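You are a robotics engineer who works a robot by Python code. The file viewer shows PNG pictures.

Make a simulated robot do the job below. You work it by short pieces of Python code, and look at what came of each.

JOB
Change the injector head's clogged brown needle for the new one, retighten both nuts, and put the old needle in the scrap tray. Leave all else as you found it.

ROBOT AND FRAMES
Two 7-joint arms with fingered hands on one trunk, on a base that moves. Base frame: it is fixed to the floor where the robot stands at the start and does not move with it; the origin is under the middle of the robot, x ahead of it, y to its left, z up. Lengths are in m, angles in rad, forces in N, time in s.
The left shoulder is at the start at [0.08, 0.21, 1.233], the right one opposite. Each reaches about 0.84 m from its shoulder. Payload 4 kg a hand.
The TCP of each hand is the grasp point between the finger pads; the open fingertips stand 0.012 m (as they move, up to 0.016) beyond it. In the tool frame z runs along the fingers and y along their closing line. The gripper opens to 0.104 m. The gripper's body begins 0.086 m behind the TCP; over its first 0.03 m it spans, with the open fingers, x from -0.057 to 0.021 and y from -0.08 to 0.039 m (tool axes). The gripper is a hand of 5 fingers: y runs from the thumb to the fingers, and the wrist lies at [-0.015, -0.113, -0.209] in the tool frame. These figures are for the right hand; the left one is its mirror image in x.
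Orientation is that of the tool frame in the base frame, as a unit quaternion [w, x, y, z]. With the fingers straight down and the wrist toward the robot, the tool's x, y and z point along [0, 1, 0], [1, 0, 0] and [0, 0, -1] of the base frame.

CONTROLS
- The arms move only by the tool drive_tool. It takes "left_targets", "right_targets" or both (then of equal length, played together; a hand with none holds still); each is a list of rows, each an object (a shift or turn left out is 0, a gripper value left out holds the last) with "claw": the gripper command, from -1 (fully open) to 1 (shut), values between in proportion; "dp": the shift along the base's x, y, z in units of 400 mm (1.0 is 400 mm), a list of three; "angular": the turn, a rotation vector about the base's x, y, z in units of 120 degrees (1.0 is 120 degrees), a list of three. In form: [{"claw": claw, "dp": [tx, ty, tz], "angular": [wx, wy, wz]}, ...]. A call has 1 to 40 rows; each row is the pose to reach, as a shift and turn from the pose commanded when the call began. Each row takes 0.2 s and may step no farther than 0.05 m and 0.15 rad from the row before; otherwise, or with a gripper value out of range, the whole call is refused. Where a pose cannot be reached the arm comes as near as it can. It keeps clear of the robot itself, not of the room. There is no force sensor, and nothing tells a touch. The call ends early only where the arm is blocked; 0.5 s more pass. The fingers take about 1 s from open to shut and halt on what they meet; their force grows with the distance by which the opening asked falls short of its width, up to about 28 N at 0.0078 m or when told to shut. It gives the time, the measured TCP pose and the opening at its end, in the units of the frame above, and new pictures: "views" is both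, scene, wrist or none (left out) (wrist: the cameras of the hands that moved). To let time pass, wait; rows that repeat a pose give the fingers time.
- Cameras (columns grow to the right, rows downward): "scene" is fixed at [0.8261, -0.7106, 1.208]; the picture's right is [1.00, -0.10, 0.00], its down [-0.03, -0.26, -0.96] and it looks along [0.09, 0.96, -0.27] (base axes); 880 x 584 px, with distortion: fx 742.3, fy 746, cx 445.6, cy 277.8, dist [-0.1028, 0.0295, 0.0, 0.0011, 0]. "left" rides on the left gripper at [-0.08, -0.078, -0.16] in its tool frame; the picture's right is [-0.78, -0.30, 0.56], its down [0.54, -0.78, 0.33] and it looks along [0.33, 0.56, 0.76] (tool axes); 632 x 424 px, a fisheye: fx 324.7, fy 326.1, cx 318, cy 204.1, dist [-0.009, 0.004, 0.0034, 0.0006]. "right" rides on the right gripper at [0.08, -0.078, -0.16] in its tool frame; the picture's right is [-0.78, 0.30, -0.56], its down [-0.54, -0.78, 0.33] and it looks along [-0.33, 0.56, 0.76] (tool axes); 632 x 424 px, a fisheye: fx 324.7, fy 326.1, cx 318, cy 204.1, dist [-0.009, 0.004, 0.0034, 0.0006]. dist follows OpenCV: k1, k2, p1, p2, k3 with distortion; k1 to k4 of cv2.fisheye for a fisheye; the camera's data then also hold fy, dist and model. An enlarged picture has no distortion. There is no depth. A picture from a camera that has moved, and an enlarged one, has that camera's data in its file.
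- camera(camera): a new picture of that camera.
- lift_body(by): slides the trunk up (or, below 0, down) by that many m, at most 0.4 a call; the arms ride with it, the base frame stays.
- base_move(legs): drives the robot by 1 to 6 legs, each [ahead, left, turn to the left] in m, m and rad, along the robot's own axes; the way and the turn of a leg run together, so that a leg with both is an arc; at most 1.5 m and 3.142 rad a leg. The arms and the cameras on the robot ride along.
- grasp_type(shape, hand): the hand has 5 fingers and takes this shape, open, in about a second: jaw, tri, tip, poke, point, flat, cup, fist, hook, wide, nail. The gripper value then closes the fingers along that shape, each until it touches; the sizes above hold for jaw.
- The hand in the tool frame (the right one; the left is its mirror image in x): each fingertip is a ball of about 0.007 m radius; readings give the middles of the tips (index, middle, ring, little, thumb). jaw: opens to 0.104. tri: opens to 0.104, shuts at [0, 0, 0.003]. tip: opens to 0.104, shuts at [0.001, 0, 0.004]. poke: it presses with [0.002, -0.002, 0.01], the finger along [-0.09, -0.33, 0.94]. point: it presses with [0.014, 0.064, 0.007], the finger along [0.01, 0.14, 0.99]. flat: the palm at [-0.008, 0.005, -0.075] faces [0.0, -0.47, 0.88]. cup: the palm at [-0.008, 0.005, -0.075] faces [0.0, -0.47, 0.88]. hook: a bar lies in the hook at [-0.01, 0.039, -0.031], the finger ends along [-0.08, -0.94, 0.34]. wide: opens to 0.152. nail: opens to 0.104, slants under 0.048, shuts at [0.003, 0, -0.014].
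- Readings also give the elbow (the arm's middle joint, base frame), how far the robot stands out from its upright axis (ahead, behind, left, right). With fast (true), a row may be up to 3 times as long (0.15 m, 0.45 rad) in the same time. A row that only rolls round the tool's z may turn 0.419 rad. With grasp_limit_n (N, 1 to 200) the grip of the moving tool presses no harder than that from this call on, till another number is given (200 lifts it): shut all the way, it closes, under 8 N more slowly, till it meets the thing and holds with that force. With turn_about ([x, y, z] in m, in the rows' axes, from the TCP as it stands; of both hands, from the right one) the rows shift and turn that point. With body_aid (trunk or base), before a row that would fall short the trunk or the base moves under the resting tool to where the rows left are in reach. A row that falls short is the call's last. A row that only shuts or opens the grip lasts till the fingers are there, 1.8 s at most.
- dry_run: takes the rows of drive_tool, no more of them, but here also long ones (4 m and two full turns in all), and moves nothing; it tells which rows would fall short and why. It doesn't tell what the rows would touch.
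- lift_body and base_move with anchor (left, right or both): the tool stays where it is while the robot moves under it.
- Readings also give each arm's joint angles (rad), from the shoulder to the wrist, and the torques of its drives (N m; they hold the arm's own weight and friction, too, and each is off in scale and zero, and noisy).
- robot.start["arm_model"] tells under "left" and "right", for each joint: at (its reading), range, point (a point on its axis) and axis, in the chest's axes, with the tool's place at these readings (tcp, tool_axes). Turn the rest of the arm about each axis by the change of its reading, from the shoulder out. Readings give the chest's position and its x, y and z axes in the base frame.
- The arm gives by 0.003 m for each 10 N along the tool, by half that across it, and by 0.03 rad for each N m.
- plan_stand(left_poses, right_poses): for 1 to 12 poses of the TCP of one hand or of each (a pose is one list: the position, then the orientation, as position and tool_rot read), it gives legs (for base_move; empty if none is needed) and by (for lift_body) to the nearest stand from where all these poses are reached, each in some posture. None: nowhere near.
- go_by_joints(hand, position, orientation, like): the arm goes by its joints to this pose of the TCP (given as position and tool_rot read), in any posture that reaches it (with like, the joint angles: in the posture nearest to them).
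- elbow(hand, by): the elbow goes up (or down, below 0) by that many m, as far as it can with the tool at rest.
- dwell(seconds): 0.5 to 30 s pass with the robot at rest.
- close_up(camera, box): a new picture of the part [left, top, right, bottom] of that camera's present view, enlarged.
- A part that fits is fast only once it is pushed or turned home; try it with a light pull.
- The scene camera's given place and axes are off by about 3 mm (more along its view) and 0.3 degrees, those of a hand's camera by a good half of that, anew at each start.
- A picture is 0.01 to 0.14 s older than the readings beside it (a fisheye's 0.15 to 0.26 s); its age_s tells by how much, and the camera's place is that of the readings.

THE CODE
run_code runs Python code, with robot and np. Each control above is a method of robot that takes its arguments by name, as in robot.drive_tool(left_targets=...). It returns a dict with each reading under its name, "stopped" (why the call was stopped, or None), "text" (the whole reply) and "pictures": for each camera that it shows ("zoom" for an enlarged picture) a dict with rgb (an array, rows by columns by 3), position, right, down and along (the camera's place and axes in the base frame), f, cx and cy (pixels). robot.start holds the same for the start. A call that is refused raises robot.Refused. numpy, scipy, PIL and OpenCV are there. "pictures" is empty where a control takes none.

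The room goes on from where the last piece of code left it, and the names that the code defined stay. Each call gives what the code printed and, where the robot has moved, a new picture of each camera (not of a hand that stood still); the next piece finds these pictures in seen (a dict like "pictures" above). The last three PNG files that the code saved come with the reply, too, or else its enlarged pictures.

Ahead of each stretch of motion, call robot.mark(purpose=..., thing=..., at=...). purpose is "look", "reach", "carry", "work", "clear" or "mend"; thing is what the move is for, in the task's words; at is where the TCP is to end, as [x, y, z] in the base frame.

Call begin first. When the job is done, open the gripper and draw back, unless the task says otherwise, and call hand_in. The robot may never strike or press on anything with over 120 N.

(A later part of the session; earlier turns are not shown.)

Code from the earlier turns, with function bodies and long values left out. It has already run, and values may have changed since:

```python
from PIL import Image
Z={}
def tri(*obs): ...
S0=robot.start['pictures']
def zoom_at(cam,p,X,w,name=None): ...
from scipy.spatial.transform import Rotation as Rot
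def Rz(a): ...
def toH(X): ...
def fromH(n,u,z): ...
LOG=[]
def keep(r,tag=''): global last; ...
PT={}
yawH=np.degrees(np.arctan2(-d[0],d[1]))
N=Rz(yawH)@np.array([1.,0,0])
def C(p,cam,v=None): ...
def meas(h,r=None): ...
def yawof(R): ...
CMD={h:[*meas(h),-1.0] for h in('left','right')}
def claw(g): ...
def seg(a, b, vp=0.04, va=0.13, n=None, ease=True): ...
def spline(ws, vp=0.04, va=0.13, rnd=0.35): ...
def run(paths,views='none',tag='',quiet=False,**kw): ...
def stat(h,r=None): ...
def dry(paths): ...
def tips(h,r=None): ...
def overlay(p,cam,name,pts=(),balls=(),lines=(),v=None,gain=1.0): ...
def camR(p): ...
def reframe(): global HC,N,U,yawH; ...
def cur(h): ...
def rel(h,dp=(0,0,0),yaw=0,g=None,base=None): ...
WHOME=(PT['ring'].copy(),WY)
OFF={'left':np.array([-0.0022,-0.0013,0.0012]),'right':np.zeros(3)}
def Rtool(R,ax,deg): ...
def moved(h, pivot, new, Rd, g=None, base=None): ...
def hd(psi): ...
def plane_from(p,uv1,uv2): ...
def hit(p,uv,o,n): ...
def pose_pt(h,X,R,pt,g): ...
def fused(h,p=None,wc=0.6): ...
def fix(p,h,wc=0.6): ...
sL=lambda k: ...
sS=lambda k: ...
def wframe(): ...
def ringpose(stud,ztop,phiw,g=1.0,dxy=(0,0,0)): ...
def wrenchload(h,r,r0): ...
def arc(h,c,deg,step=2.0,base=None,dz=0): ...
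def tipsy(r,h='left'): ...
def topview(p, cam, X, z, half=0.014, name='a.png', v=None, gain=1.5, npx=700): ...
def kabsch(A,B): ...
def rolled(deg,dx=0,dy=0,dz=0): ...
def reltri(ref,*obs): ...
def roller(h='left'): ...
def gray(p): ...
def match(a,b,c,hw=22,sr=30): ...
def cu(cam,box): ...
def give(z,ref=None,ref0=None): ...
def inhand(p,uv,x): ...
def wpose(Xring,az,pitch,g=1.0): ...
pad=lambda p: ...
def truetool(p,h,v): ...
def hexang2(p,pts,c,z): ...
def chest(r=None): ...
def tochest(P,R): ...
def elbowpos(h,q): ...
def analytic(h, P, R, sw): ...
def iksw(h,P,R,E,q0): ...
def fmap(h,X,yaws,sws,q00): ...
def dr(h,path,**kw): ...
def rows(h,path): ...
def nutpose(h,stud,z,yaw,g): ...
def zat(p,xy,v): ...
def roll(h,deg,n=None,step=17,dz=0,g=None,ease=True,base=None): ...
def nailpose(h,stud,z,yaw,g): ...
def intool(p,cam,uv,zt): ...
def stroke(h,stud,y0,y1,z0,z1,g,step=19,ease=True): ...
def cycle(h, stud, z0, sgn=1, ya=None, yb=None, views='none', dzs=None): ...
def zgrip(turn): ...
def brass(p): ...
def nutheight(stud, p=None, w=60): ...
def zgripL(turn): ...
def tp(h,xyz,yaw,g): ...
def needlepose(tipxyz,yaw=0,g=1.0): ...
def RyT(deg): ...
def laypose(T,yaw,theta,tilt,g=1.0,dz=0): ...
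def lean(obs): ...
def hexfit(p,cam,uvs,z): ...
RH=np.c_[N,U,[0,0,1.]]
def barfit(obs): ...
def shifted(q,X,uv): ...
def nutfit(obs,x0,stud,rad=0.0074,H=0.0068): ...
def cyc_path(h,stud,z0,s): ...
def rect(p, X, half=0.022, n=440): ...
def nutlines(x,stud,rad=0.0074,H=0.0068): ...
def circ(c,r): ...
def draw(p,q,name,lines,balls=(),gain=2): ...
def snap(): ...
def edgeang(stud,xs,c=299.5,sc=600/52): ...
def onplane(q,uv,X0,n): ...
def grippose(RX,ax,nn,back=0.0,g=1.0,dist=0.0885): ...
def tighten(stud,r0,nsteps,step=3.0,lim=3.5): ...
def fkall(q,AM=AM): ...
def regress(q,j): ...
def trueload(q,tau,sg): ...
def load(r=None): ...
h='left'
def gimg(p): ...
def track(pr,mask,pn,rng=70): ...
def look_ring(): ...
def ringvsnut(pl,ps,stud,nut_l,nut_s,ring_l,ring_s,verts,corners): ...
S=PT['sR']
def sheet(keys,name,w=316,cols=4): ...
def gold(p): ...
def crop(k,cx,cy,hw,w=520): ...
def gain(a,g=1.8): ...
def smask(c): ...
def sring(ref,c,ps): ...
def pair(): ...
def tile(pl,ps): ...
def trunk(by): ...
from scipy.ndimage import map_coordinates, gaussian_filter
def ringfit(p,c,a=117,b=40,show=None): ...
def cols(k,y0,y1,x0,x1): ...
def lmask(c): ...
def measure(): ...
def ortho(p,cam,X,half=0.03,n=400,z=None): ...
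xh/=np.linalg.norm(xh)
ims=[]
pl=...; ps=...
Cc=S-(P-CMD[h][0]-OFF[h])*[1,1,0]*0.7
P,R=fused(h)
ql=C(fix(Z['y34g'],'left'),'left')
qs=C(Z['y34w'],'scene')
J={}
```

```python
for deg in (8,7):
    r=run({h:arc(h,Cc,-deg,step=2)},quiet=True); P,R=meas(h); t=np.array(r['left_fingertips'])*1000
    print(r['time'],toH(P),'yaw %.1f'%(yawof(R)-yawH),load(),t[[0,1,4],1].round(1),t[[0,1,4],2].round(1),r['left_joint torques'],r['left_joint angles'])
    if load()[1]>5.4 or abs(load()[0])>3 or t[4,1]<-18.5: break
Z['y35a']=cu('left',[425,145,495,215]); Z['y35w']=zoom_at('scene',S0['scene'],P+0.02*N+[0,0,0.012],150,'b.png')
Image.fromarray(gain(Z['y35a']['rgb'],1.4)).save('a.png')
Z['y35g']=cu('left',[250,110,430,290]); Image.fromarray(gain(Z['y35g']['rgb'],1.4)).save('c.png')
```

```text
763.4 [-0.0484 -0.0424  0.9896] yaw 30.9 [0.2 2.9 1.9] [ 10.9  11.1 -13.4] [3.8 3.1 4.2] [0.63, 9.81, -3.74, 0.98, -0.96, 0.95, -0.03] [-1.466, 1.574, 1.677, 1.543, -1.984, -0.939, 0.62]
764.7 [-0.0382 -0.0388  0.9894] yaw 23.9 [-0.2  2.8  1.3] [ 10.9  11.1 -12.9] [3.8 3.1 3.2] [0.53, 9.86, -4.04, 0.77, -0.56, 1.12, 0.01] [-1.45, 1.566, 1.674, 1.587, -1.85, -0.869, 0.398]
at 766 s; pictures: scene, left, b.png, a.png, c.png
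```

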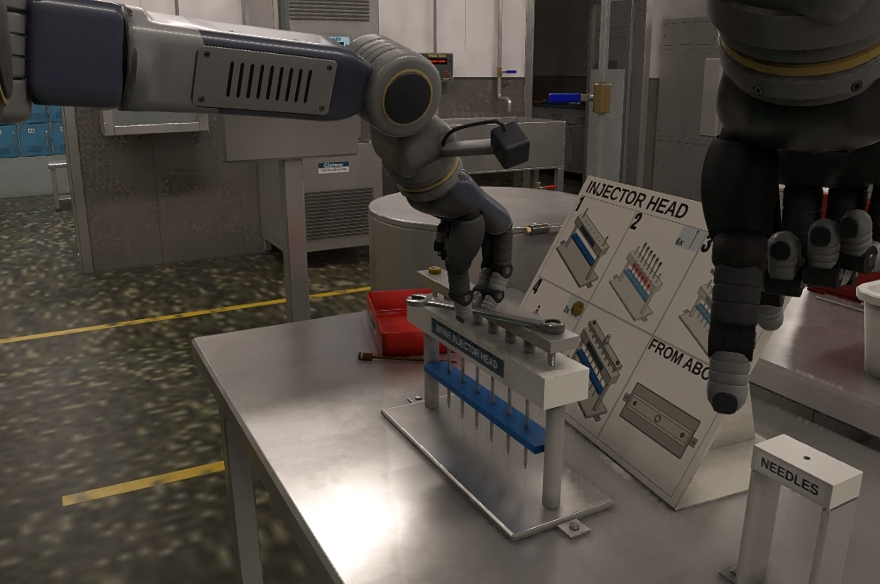

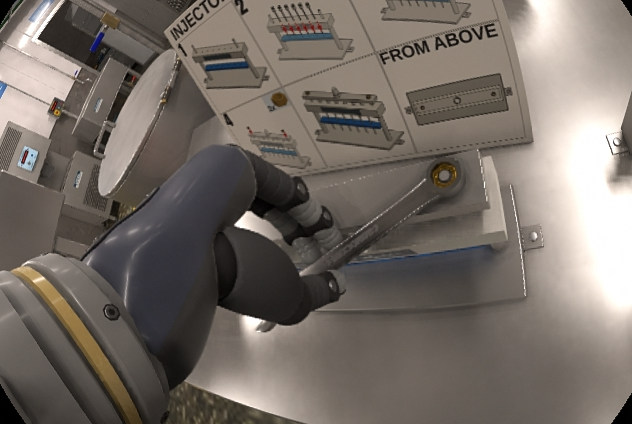

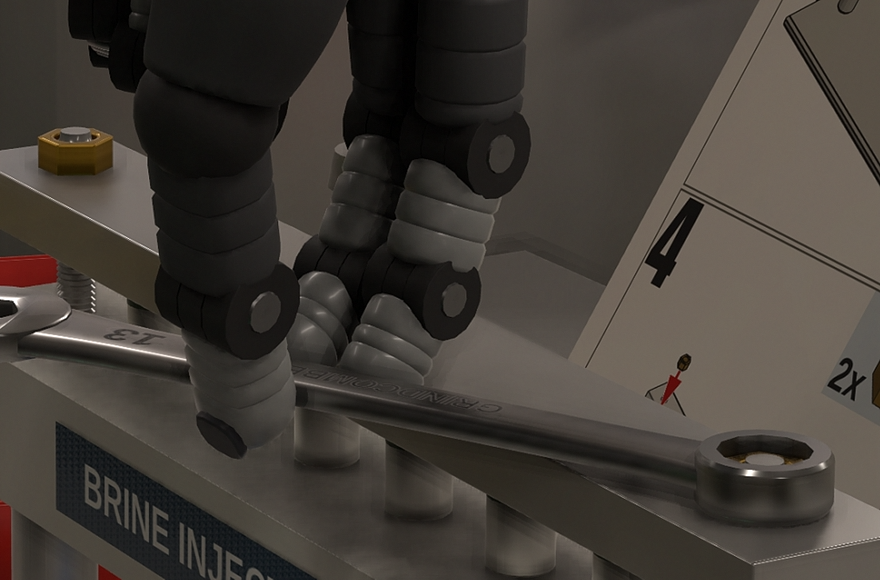

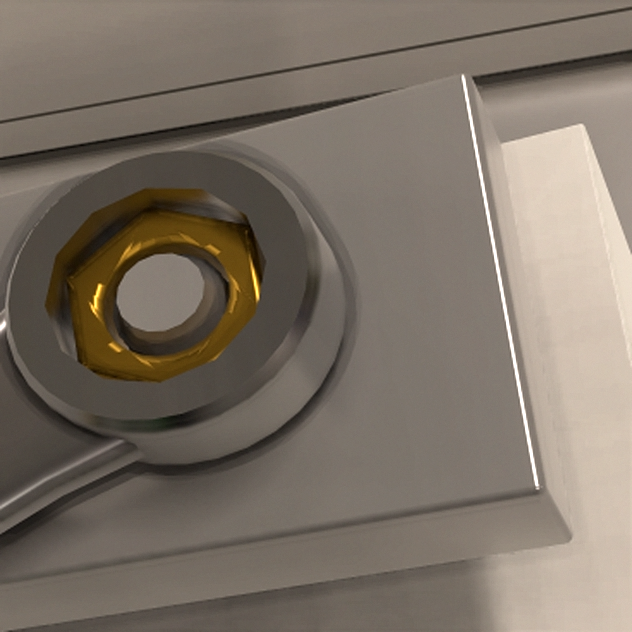

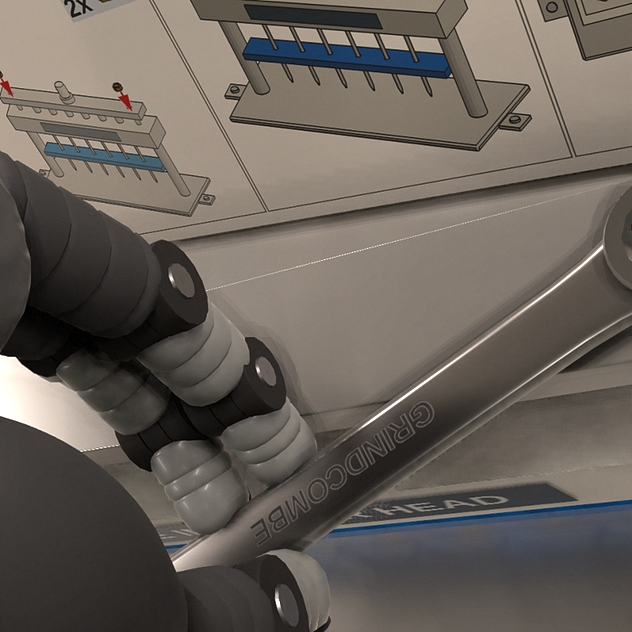

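```python
Z['y36L']=zoom_at('scene',S0['scene'],PT['sL']+[0,0,.004],60)
def rectS(k,X,half=0.014,n=560): 
    p=dict(Z[k]); return rect(p,X,half,n)
XL=PT['sL']-[0,0,.004]; XR=PT['sR']-[0,0,.004]
A=[rectS(k,XL) for k in ('nL','h1s','x7s','y1s','y36L')]; B=[rectS(k,XR) for k in ('nR','k1s','y2s','y27s')]
def prof(im,x0,x1): 
    g=im[:,x0:x1].astype(float); return g.mean((1,2)),(g[...,0]-g[...,2]).mean(1)
def edges(v,n=5):
    d=np.gradient(gaussian_filter(v,1.5)); a=abs(d); pk=[i for i in range(2,len(a)-2) if a[i]>a[i-1] and a[i]>=a[i+1]]; pk=sorted(sorted(pk,key=lambda i:-a[i])[:n])
    return [(round(i+0.5*(a[i-1]-a[i+1])/(a[i-1]-2*a[i]+a[i+1]),1),round(d[i],1)) for i in pk]
def goldc(im):
    g=im.astype(float); m=np.clip(((g[...,0]-g[...,2])/(g[...,0]+8)-0.35)/0.25,0,1); m[:120]=0; m[440:]=0
    return m
for nm,S_ in (('L',A),('R',B)):
    for im in S_:
        m=goldc(im); ys,xs=np.mgrid[:560,:560]
        # outline of the nut: top and bottom of each column
        mm=m>0.5; colsx=np.nonzero(mm.sum(0)>60)[0]; top=np.array([np.argmax(mm[:,x]) for x in colsx]); bot=np.array([559-np.argmax(mm[::-1,x]) for x in colsx])
        print(nm,'bottom mean %.1f'%bot.mean(),'x',colsx.min(),colsx.max(),[(float(a),float(b)) for a,b in edges(prof(im,265,295)[0],6)])
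Image.fromarray(gain(np.vstack([np.hstack([a[120:440,100:460] for a in A[1:]]),np.hstack([b[120:440,100:460] for b in B])]),1.5)).save('a.png')
for tag,r in LOG:
    if 'left_position' in r and r.get('left_shape')=='tri' and r['time']<260 and 0.98<r['left_position'][2]<1.0:
        P,R=meas('left',r); print('%.1f'%r['time'],toH(P),'yaw %.1f'%(yawof(R)-yawH),load(r))
```

```text
L bottom mean 370.5 x 146 404 [(181.8, 11.2), (215.7, -15.3), (253.8, 7.4), (260.6, -9.5), (380.6, 5.2), (535.3, -7.4)]
L bottom mean 370.2 x 146 405 [(183.0, 7.5), (215.7, -10.7), (253.9, 8.2), (261.0, -9.0), (380.8, 5.2), (535.5, -3.6)]
L bottom mean 371.6 x 160 417 [(67.2, 3.6), (185.1, 11.0), (216.2, -7.3), (264.5, -6.7), (379.7, 5.2), (527.8, -4.1)]
L bottom mean 368.2 x 132 423 [(185.2, 8.9), (216.1, -6.8), (254.1, 9.1), (261.1, -8.0), (378.6, 5.8), (532.4, -3.7)]
L bottom mean 370.0 x 131 423 [(185.2, 15.9), (215.8, -11.9), (257.5, 5.4), (264.0, -8.7), (379.4, 6.6), (531.7, -8.0)]
R bottom mean 379.1 x 158 417 [(83.5, 23.8), (183.6, 6.1), (222.0, -8.9), (275.5, -5.3), (390.6, 5.8), (520.8, -7.1)]
R bottom mean 380.0 x 159 417 [(47.7, 9.4), (222.4, -6.5), (265.7, -5.5), (391.4, 4.7), (520.9, -6.4), (549.3, -17.3)]
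R bottom mean 378.1 x 141 399 [(12.5, -7.4), (159.9, 10.0), (264.6, 14.1), (271.1, -11.0), (517.3, 6.5), (525.1, -7.5)]
R bottom mean 378.2 x 141 399 [(4.4, -9.9), (66.9, 5.4), (180.0, 4.3), (388.3, 5.4), (516.2, 6.9), (524.7, -7.1)]
69.9 [-0.0977  0.1132  0.9984] yaw -90.2 [ 0.6  0.1 -0.7]
71.0 [-0.0969  0.116   0.9904] yaw -90.1 [0.  0.4 0.2]
71.8 [-0.0989  0.1086  0.9888] yaw -86.1 [-0.4 -0.2 -0.2]
72.6 [-0.0973  0.1055  0.9903] yaw -83.1 [ 0.1 -0.4 -0.7]
73.2 [-0.0978  0.0989  0.9898] yaw -80.1 [ 0.3  0.2 -0.6]
73.9 [-0.0962  0.0928  0.9889] yaw -77.0 [-0.7  0.3 -0.2]
74.7 [-0.0949  0.0889  0.9899] yaw -74.0 [-0.5  0.4 -0.4]
75.3 [-0.0938  0.0834  0.9891] yaw -71.5 [0.6 0.6 0.5]
77.4 [-0.0575  0.0356  0.9879] yaw -35.2 [ 1.3  0.1 -0.2]
83.8 [-0.0567  0.0462  0.9891] yaw -39.5 [-0.3 -1.5 -1. ]
85.1 [-0.0583  0.0454  0.9934] yaw -39.5 [-1.1  0.  -0.2]
86.9 [-0.0575  0.046   0.9931] yaw -39.6 [ 0.   0.  -0.4]
91.2 [-0.0888 -0.1159  0.989 ] yaw -92.7 [0.4 0.6 0.3]
92.4 [-0.0885 -0.116   0.99  ] yaw -92.7 [0.7 0.5 0.1]
93.6 [-0.0869 -0.1206  0.9888] yaw -89.8 [1.4 0.2 0.1]
94.2 [-0.0879 -0.1232  0.9893] yaw -86.8 [ 1.5  0.5 -0.3]
94.8 [-0.0865 -0.1303  0.9894] yaw -84.1 [0.9 0.6 0. ]
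95.5 [-0.0864 -0.1341  0.9903] yaw -80.8 [ 0.9  0.9 -0.3]
96.2 [-0.0843 -0.1392  0.9886] yaw -77.7 [ 1.8  0.4 -0.4]
96.8 [-0.0843 -0.1423  0.9887] yaw -74.7 [ 0.4  0.6 -0.1]
98.7 [-0.0485 -0.1883  0.9896] yaw -36.9 [-0.2  0.6 -0. ]
100.3 [-0.0526 -0.1853  0.9952] yaw -39.7 [-0.2 -0.5 -0.7]
101.2 [-0.0528 -0.1854  0.995 ] yaw -39.7 [-0.3 -0.2 -0.3]
at 768 s; pictures: a.png
```

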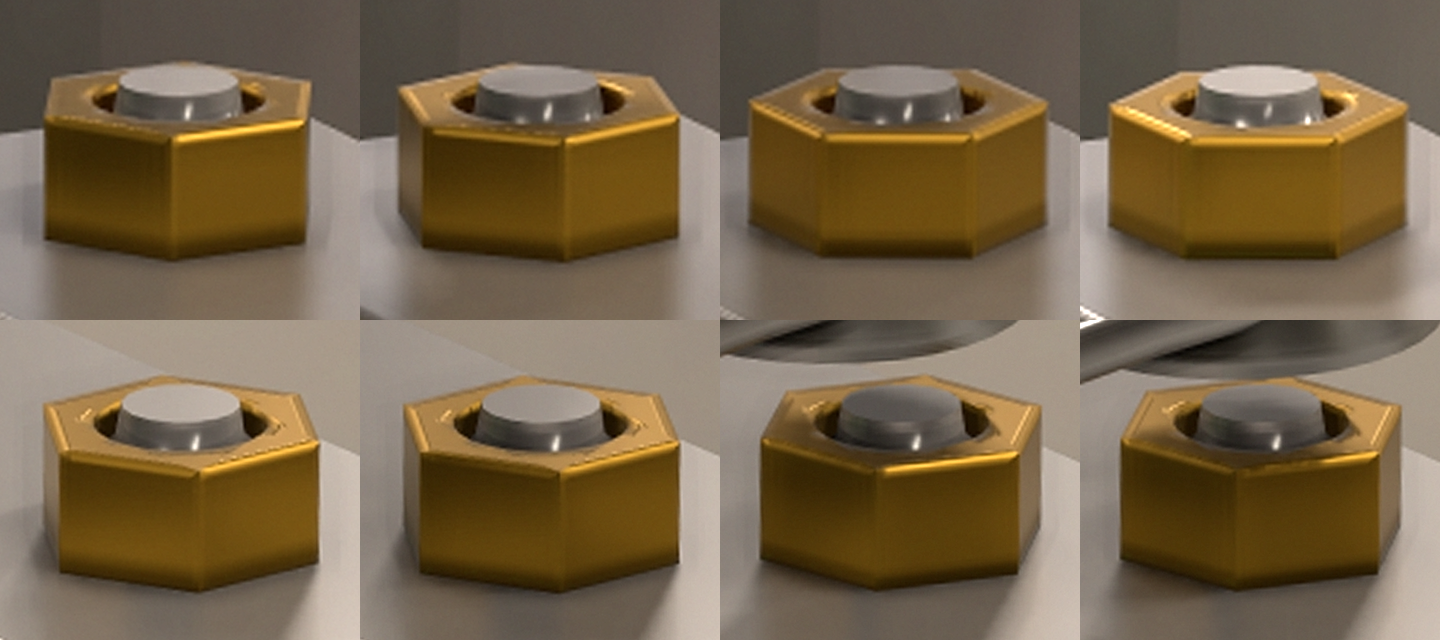

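```python
robot.mark(purpose='work',thing='reset the wrench on the right nut for a second stroke',at=[float(x) for x in arc(h,Cc,66)[-1][0]])
r=run({h:arc(h,Cc,7,step=2.4)},quiet=True); print(load())
f=roller(h)
path=[f(-1.0,dz=.0003),f(-2.0,dz=.001),f(-2.8,dz=.0025),f(-3.2,dz=.0045),f(-3.2,dz=.0065),f(-2.9,dz=.0085)]
r=run({h:path}); print(load(),r['left_fingertips'])
pl,ps=pair(); Z['y37a'],Z['y37s']=pl,ps
Image.fromarray(gain(pl['rgb'],1.4)).save('a.png'); Image.fromarray(ps['rgb']).save('b.png')
```

```text
[-0.2  0.2  0.3]
t770.6 left H [-0.048  -0.0411  0.9983] yawH 30.7 err mm [-0.7 -1.3  2.4] deg [-0.27 -0.67 -0.37] gap 0.0079
[ 0.2 -0.1 -0. ] [[-0.0094, 0.0125, 0.0044], [0.0077, 0.011, 0.0038], [0.025, -0.0039, -0.0668], [0.0366, -0.0055, -0.0706], [0.001, -0.0127, 0.0029]]
at 771 s; pictures: scene, left, a.png, b.png
```

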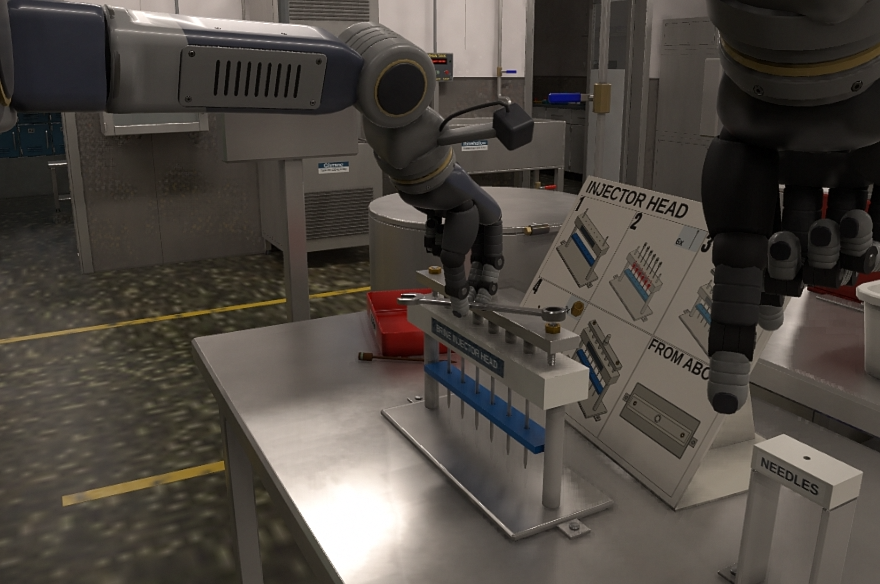

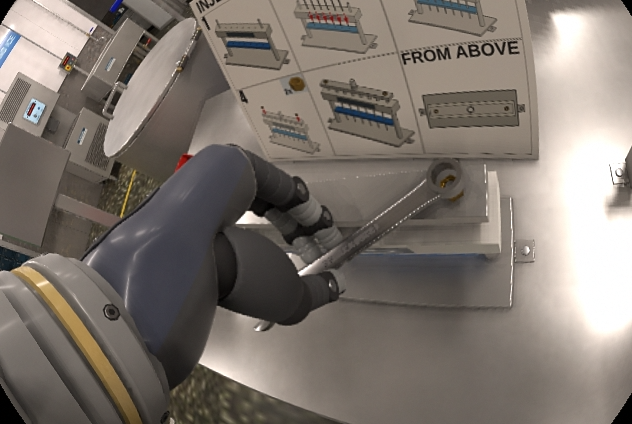

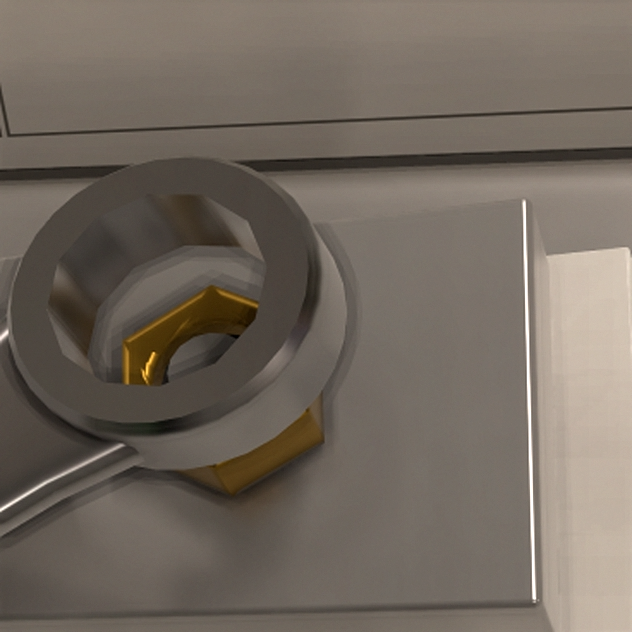

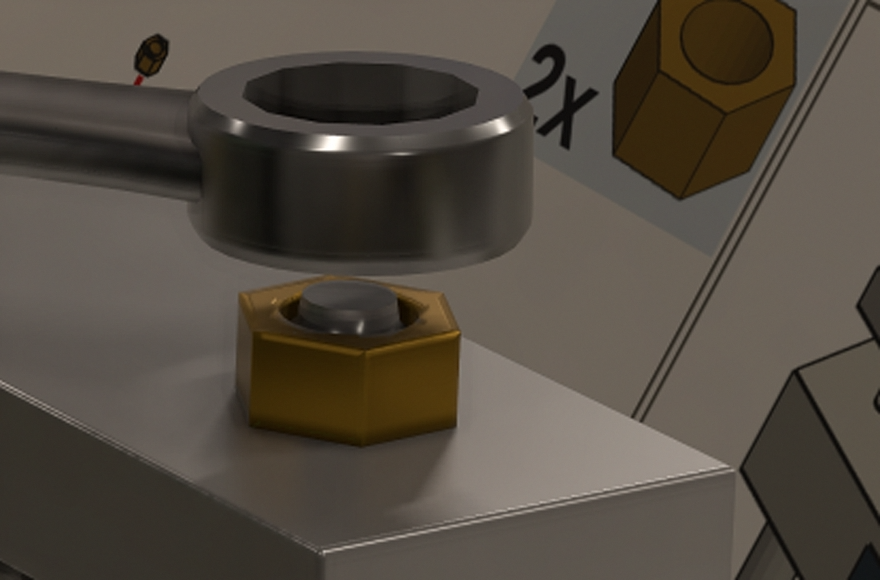

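```python
rf=ringfit(Z['y37s'],(361,93)); print(rf)
ql=shifted(C(Z['y37a'],'left'),S,(211,364)); qs=shifted(C(Z['y37s'],'scene'),S,(348.5,297))
X,e=tri((ql,158,290),(qs,*rf[0])); print(np.round(RH.T@(X-S)*1000,1),e)
tw=((rf[5]+0.5*(1.9-rf[3]))-7.3+15)%30-15; print('twist now',tw)
sw=60-tw
d=(S-X)*[1,1,0]
way=[]
n=14
for i in range(1,n+1):
    t=i/n; s=0.3*t+0.7*(3*t*t-2*t**3); late=np.clip((t-0.55)/0.45,0,1)
    b=moved(h,X,X+d*min(1,2*t)-[0,0,.0058*late],Rz(sw*s))
    xh=b[1][:,0]*[1,1,0]; xh/=np.linalg.norm(xh); gpt=b[0]+OFF[h]+b[1]@np.array([0,0,.0033])
    way.append(moved(h,gpt,gpt,Rot.from_rotvec(np.radians(2.6*np.clip((t-0.7)/0.3,0,1))*np.cross(xh,[0,0,1.])).as_matrix(),base=b))
way.append(way[-1])
t=dr(h,way+arc(h,S,-60,step=4,base=way[-1])); print(t)
if t.startswith('every') and abs(tw)<8:
    r=run({h:way}); print(r['left_joint angles'],load())
pl,ps=pair(); Z['y38a'],Z['y38s']=pl,ps
Image.fromarray(gain(pl['rgb'],1.4)).save('a.png'); Image.fromarray(ps['rgb']).save('b.png')
```

```text
(array([360.2,  93. ]), np.float64(120.6), np.float64(15.3), np.float64(0.8), 'ang', np.float64(10.4), 'rms', 0.25)
[ 0.6  0.7 13.2] [0.0002, 0.0002]
twist now 3.650000000000002
every row is in reach
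t776.2 left H [-0.0872 -0.1181  0.9923] yawH 87.0 err mm [ 0.5 -2.5  2.3] deg [ 0.31 -0.44 -0.41] gap 0.0089
[-1.257, 1.499, 1.538, 0.86, -2.091, -1.805, 1.855] [ 0.8 -0.1  0.3]
at 776 s; pictures: scene, left, a.png, b.png
```

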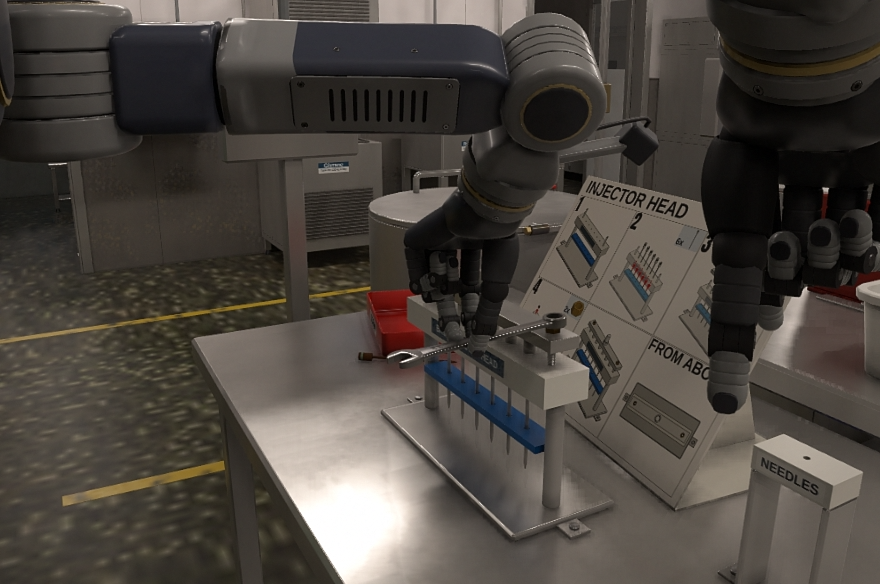

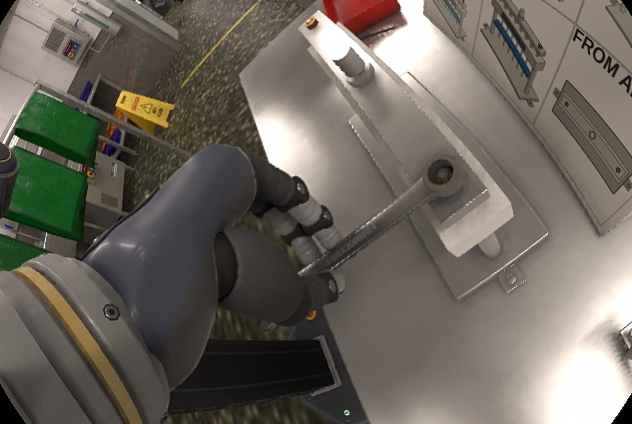

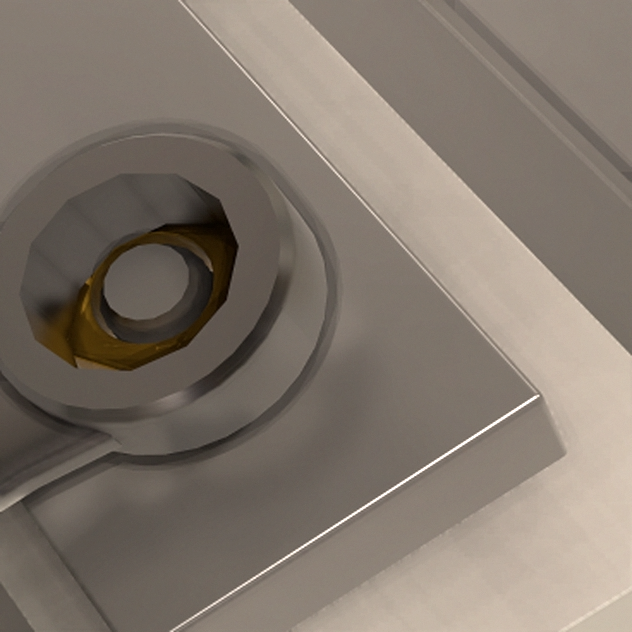

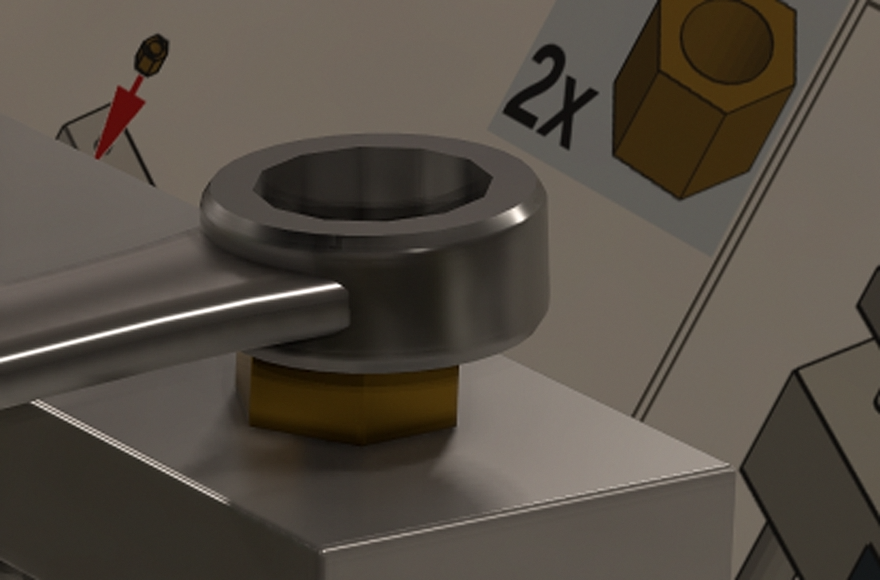

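```python
rf=ringfit(Z['y38s'],(373,184)); print(rf)
ql=shifted(C(Z['y38a'],'left'),S,(146,282)); qs=shifted(C(Z['y38s'],'scene'),S,(348.5,297))
X,e=tri((ql,130,272),(qs,*rf[0])); print(np.round(RH.T@(X-S)*1000,1),e)
d=(S-X)*[1,1,0]; base=cur(h); ims=[]
for fr in (0.7,0.9,1.1):
    p1=moved(h,X,X+fr*d,np.eye(3),base=base); r=run({h:seg(cur(h),p1,n=3 if fr<.8 else 1,ease=False)+[p1]},quiet=True)
    pl,ps=pair(); c,q=sring(Z['y38s'],(373,184),ps); print(r['time'],c,q,load()); ims.append(tile(pl,ps))
    if c[1]>190 or c[0]<354 or q<0.5: break
Z['y39a'],Z['y39s']=pl,ps
Image.fromarray(gain(pl['rgb'],1.4)).save('a.png'); Image.fromarray(ps['rgb']).save('b.png')
```

```text
(array([372.5, 183.6]), np.float64(121.2), np.float64(18.3), np.float64(-1.2), 'ang', np.float64(6.1), 'rms', 0.23)
[-0.6 -3.   8.5] [0.0001, 0.0001]
779.3 [367. 179.] 0.9 [0.3 0.2 0.5]
780.1 [359. 237.] 0.55 [0.5 0.2 0.2]
at 780 s; pictures: scene, a.png, b.png
```

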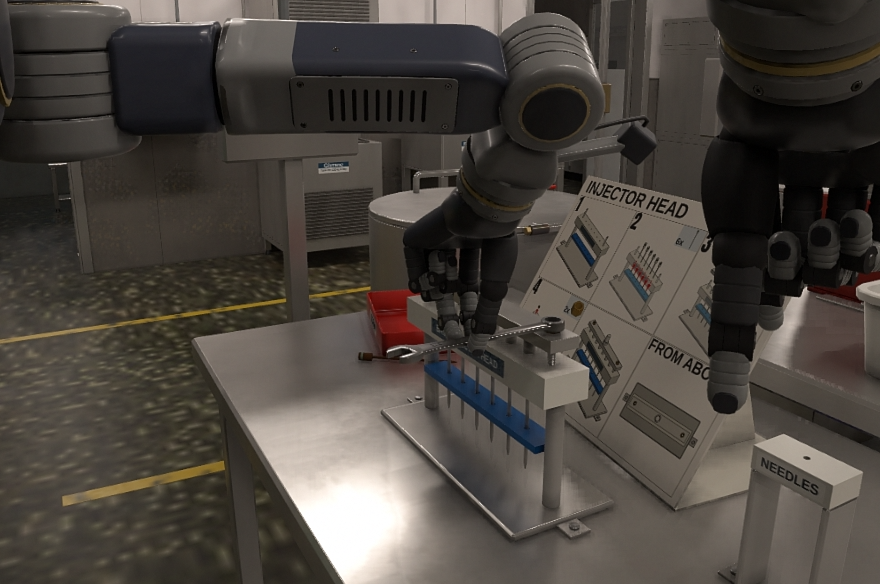

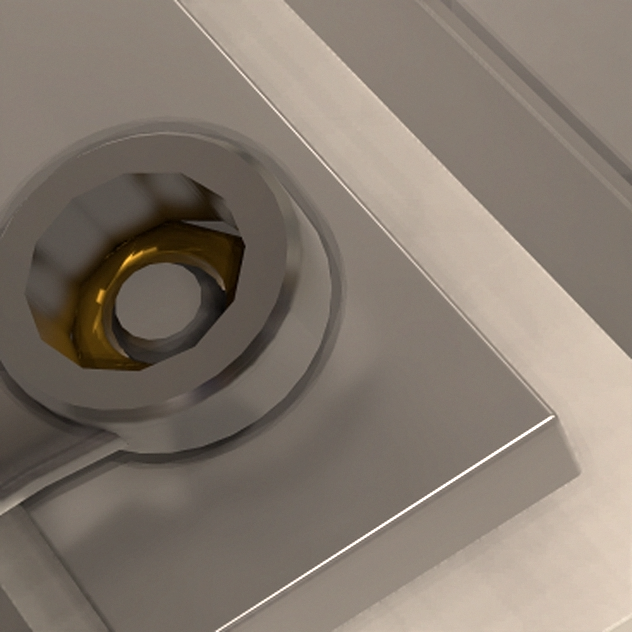

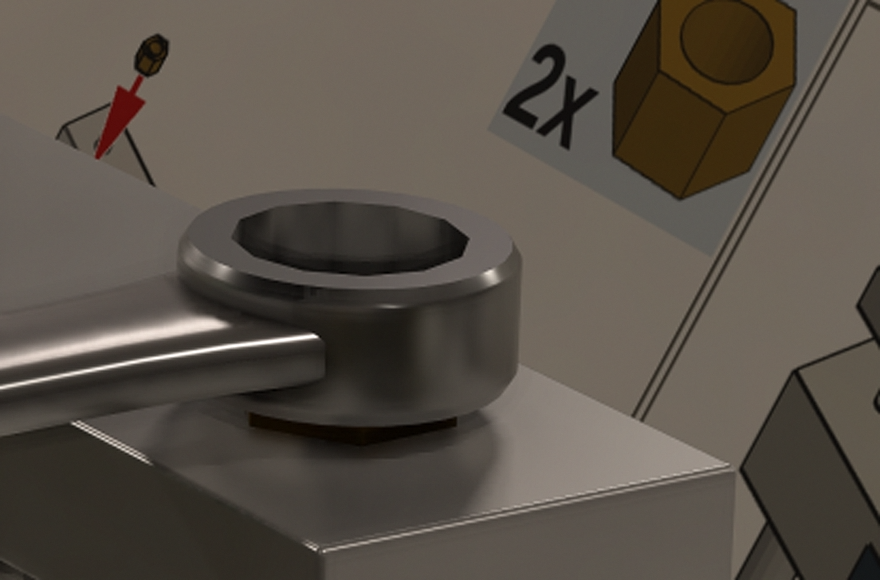

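```python
P,R=meas(h); Cc=S-(P-CMD[h][0]-OFF[h])*[1,1,0]*0.7
robot.mark(purpose='work',thing='tighten the right nut',at=[float(x) for x in arc(h,Cc,-40)[-1][0]])
b=moved(h,S,S-[0,0,.0032],np.eye(3))
first=True
for deg in (16,8,8,7,6,6):
    path=(seg(cur(h),b,n=2,ease=False)+arc(h,Cc,-deg,step=2,base=b)) if first else arc(h,Cc,-deg,step=2); first=False
    r=run({h:path},quiet=True); P,R=meas(h); t=np.array(r['left_fingertips'])*1000
    print(r['time'],toH(P),'yaw %.1f'%(yawof(R)-yawH),load(),t[[0,1,4],1].round(1),t[[0,1,4],2].round(1),r['left_joint torques'])
    if load()[1]>5.3 or abs(load()[0])>3 or t[4,1]<-18.5: break
pl,ps=pair(); Z['y40a'],Z['y40s']=pl,ps
Image.fromarray(gain(pl['rgb'],1.4)).save('a.png'); Image.fromarray(ps['rgb']).save('b.png')
```

```text
782.9 [-0.085  -0.0907  0.9904] yaw 71.3 [0.9 2.3 0.3] [ 10.3   9.4 -13.3] [3.9 3.6 3.8] [0.05, 11.28, -3.29, 1.91, -1.67, -0.04, -0.09]
784.1 [-0.0798 -0.0797  0.9898] yaw 63.0 [-0.4  2.4  0.6] [ 10.3  11.  -13.3] [3.9 4.  3.8] [0.19, 11.24, -3.56, 1.76, -1.69, 0.38, 0.01]
785.3 [-0.0742 -0.0689  0.9893] yaw 55.4 [-0.3  2.9  1.4] [ 10.3   9.9 -14. ] [3.9 4.7 3.9] [0.31, 10.48, -3.48, 1.86, -1.51, 0.73, -0.06]
786.4 [-0.0678 -0.0611  0.9887] yaw 48.1 [1.2 2.9 1.3] [ 10.3   9.9 -13.5] [3.9 4.7 4.3] [0.67, 10.49, -3.35, 2.08, -1.68, 0.57, -0.11]
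787.6 [-0.0623 -0.0531  0.9907] yaw 42.0 [0.2 4.3 2.2] [ 10.3   9.9 -13.5] [3.9 4.7 4.3] [1.27, 10.4, -3.5, 2.0, -1.45, 1.02, -0.05]
788.6 [-0.0562 -0.0477  0.9896] yaw 36.0 [0.2 4.5 1.8] [ 10.3   9.9 -13.5] [3.9 4.7 4.3] [1.11, 10.35, -3.82, 1.87, -1.16, 1.28, -0.04]
at 789 s; pictures: scene, left, a.png, b.png
```

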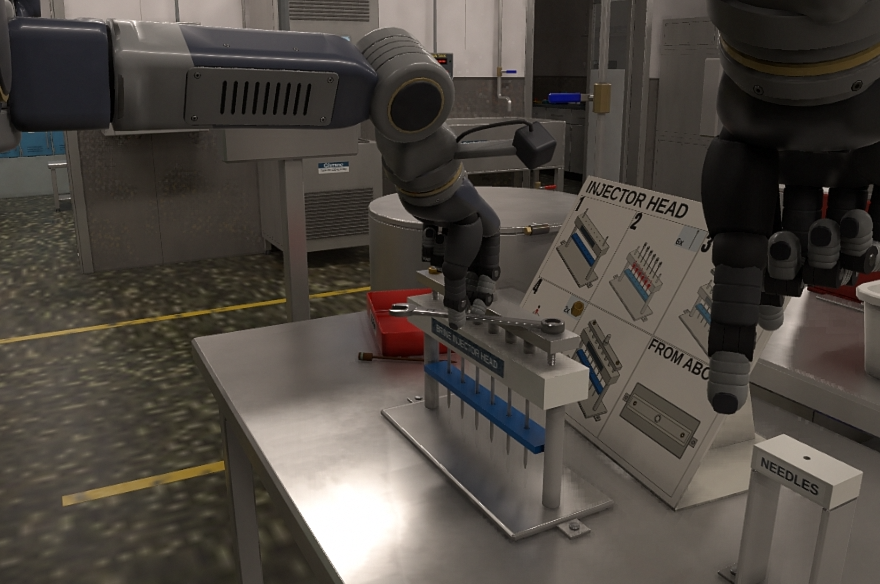

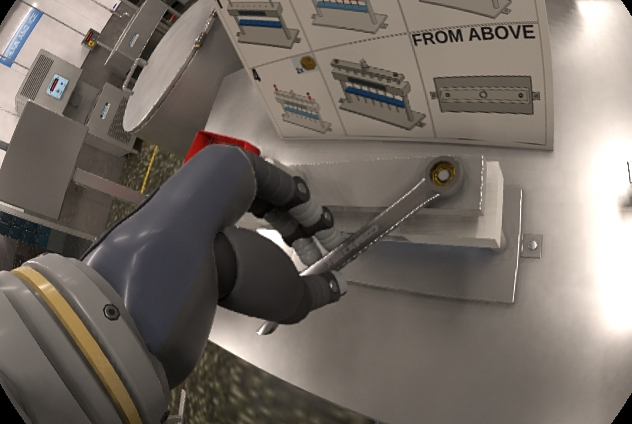

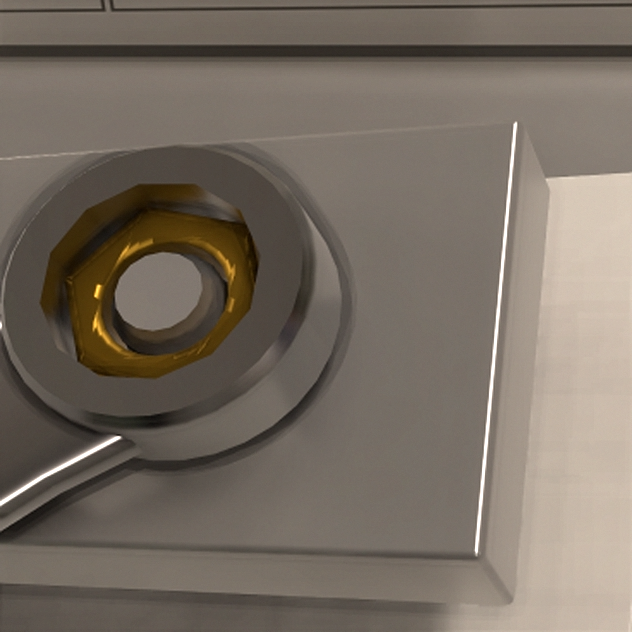

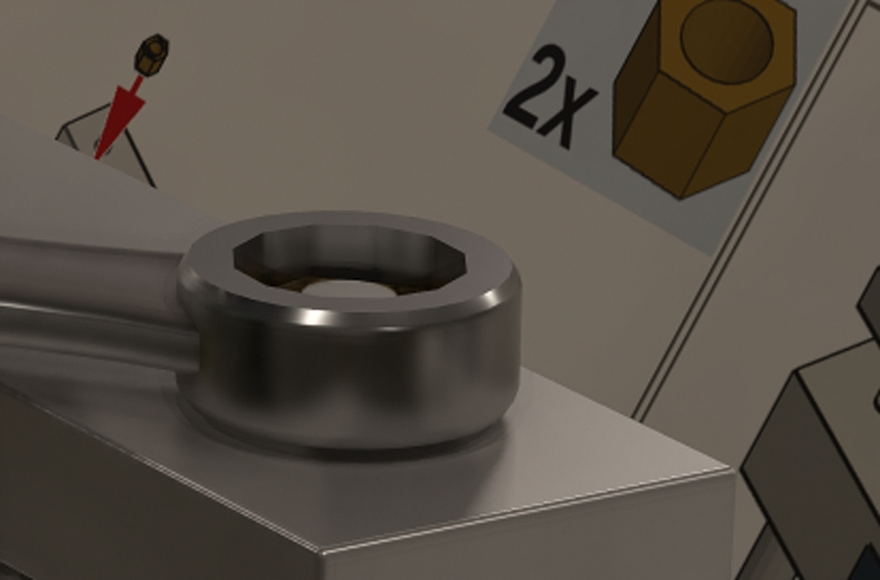

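```python
for deg in (6,5):
    r=run({h:arc(h,Cc,-deg,step=2)},quiet=True); P,R=meas(h); t=np.array(r['left_fingertips'])*1000
    print(r['time'],toH(P),'yaw %.1f'%(yawof(R)-yawH),load(),t[[0,1,4],1].round(1),t[[0,1,4],2].round(1),r['left_joint torques'])
    if load()[1]>5.7 or abs(load()[0])>3 or t[4,1]<-18.5: break
pl,ps=pair(); Z['y41a'],Z['y41s']=pl,ps
Image.fromarray(gain(pl['rgb'],1.4)).save('a.png'); Image.fromarray(ps['rgb']).save('b.png')
```

```text
791.7 [-0.0482 -0.0419  0.9902] yaw 30.4 [1.  4.9 2. ] [ 10.3   9.9 -13.5] [3.9 4.7 4.3] [1.59, 9.99, -3.89, 1.86, -1.19, 1.36, -0.08]
792.6 [-0.0423 -0.0386  0.9897] yaw 25.5 [0.2 5.2 2.6] [ 10.3   9.9 -13.5] [3.9 4.7 4.3] [1.21, 9.96, -3.88, 1.3, -0.79, 1.62, -0.06]
at 793 s; pictures: scene, left, a.png, b.png
```

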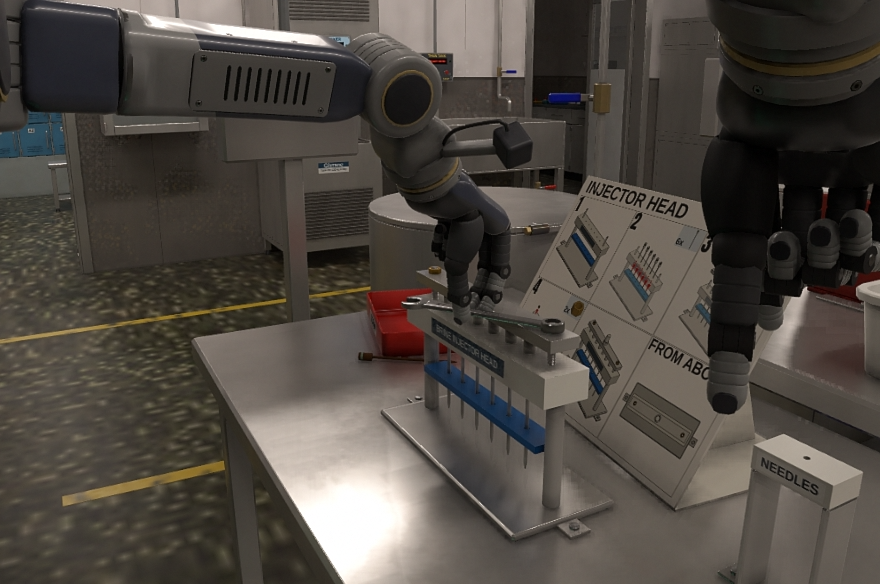

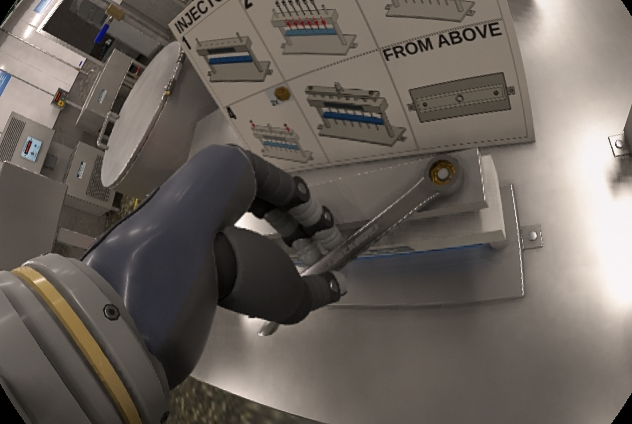

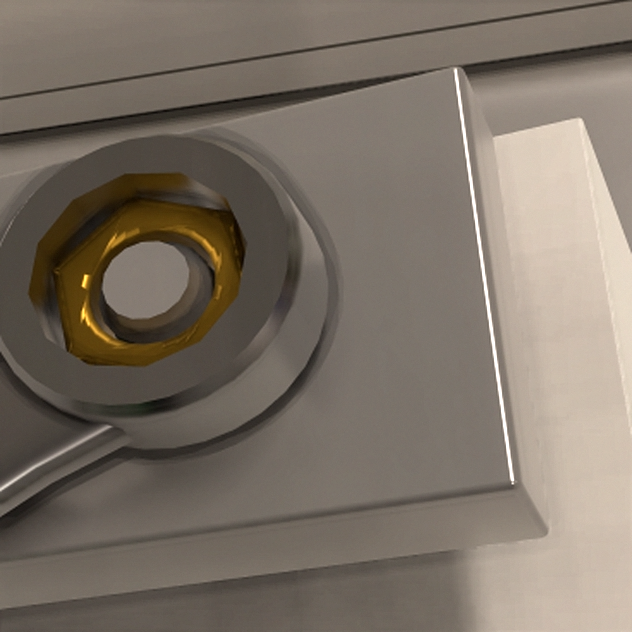

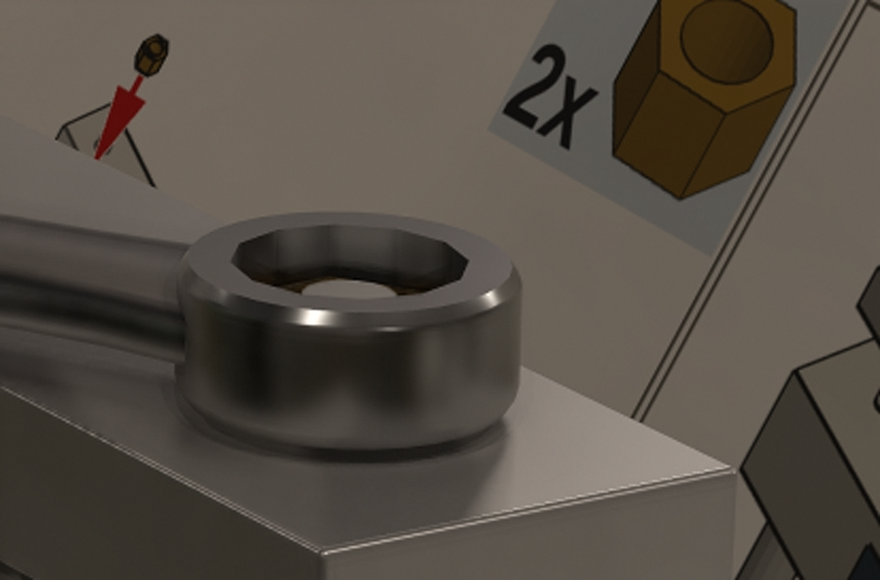

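```python
robot.mark(purpose='clear',thing='wrench off the right nut',at=[float(x) for x in arc(h,Cc,7)[-1][0]+[0,0,.012]])
r=run({h:arc(h,Cc,7.5,step=2.5)},quiet=True); print(load())
f=roller(h)
path=[f(-1.0,dz=.0003),f(-2.0,dz=.001),f(-2.8,dz=.0025),f(-3.2,dz=.0045),f(-3.2,dz=.007),f(-3.0,dz=.011)]
r=run({h:path}); print(load(),r['left_fingertips'])
pl,ps=pair(); Z['y42a'],Z['y42s']=pl,ps
Image.fromarray(gain(pl['rgb'],1.4)).save('a.png'); Image.fromarray(ps['rgb']).save('b.png')
RING_T=np.array([-0.0865,0.0015,-0.0022]); WX=np.array([-0.9997,0.018,-0.012]); WX/=np.linalg.norm(WX)
RH0=WHOME[0]
fin=ringpose(RH0,RH0[2]+0.0045,WHOME[1]-yawH); print(toH(fin[0]+OFF[h]))
way=[cur(h),ringpose(fromH(-0.045,-0.10,1),1.015,30),ringpose(fromH(-0.115,0.0,1),0.97,18),ringpose(RH0,0.85,WHOME[1]-yawH),ringpose(RH0,0.828,WHOME[1]-yawH)]
path=spline(way,vp=0.022,va=0.085); print(len(path),dr(h,path+[fin]))
ow=np.array([-np.sin(np.radians(29)),np.cos(np.radians(29)),0])
overlay(Z['wrench'],'scene','c.png',pts=[RH0,RH0+0.087*ow,RH0+0.15*ow])
```

```text
[ 0.4  0.4 -0.1]
t795.7 left H [-0.0509 -0.0438  1.0013] yawH 32.5 err mm [-1.1 -2.5  3.4] deg [ 0.13 -0.64 -0.4 ] gap 0.0103
[ 1.4 -0.8 -1.2] [[-0.008, 0.0113, 0.0039], [0.0082, 0.0116, 0.0043], [0.025, -0.0039, -0.0668], [0.0366, -0.0055, -0.0706], [0.0, -0.012, 0.0031]]
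[-0.1944  0.0492  0.8101]
Traceback (most recent call last):
  File "code263", line 12, in <module>
    path=spline(way,vp=0.022,va=0.085); print(len(path),dr(h,path+[fin]))
                                                        ~~^^^^^^^^^^^^^^
  File "code85", line 2, in dr
    r=robot.dry_run(**{h+'_targets':rows(h,path)},**kw); return r['text'].split('\n')[0]
Refused: the rows must be a list of 1 to 40 entries
at 797 s; pictures: scene, left, a.png, b.png
```

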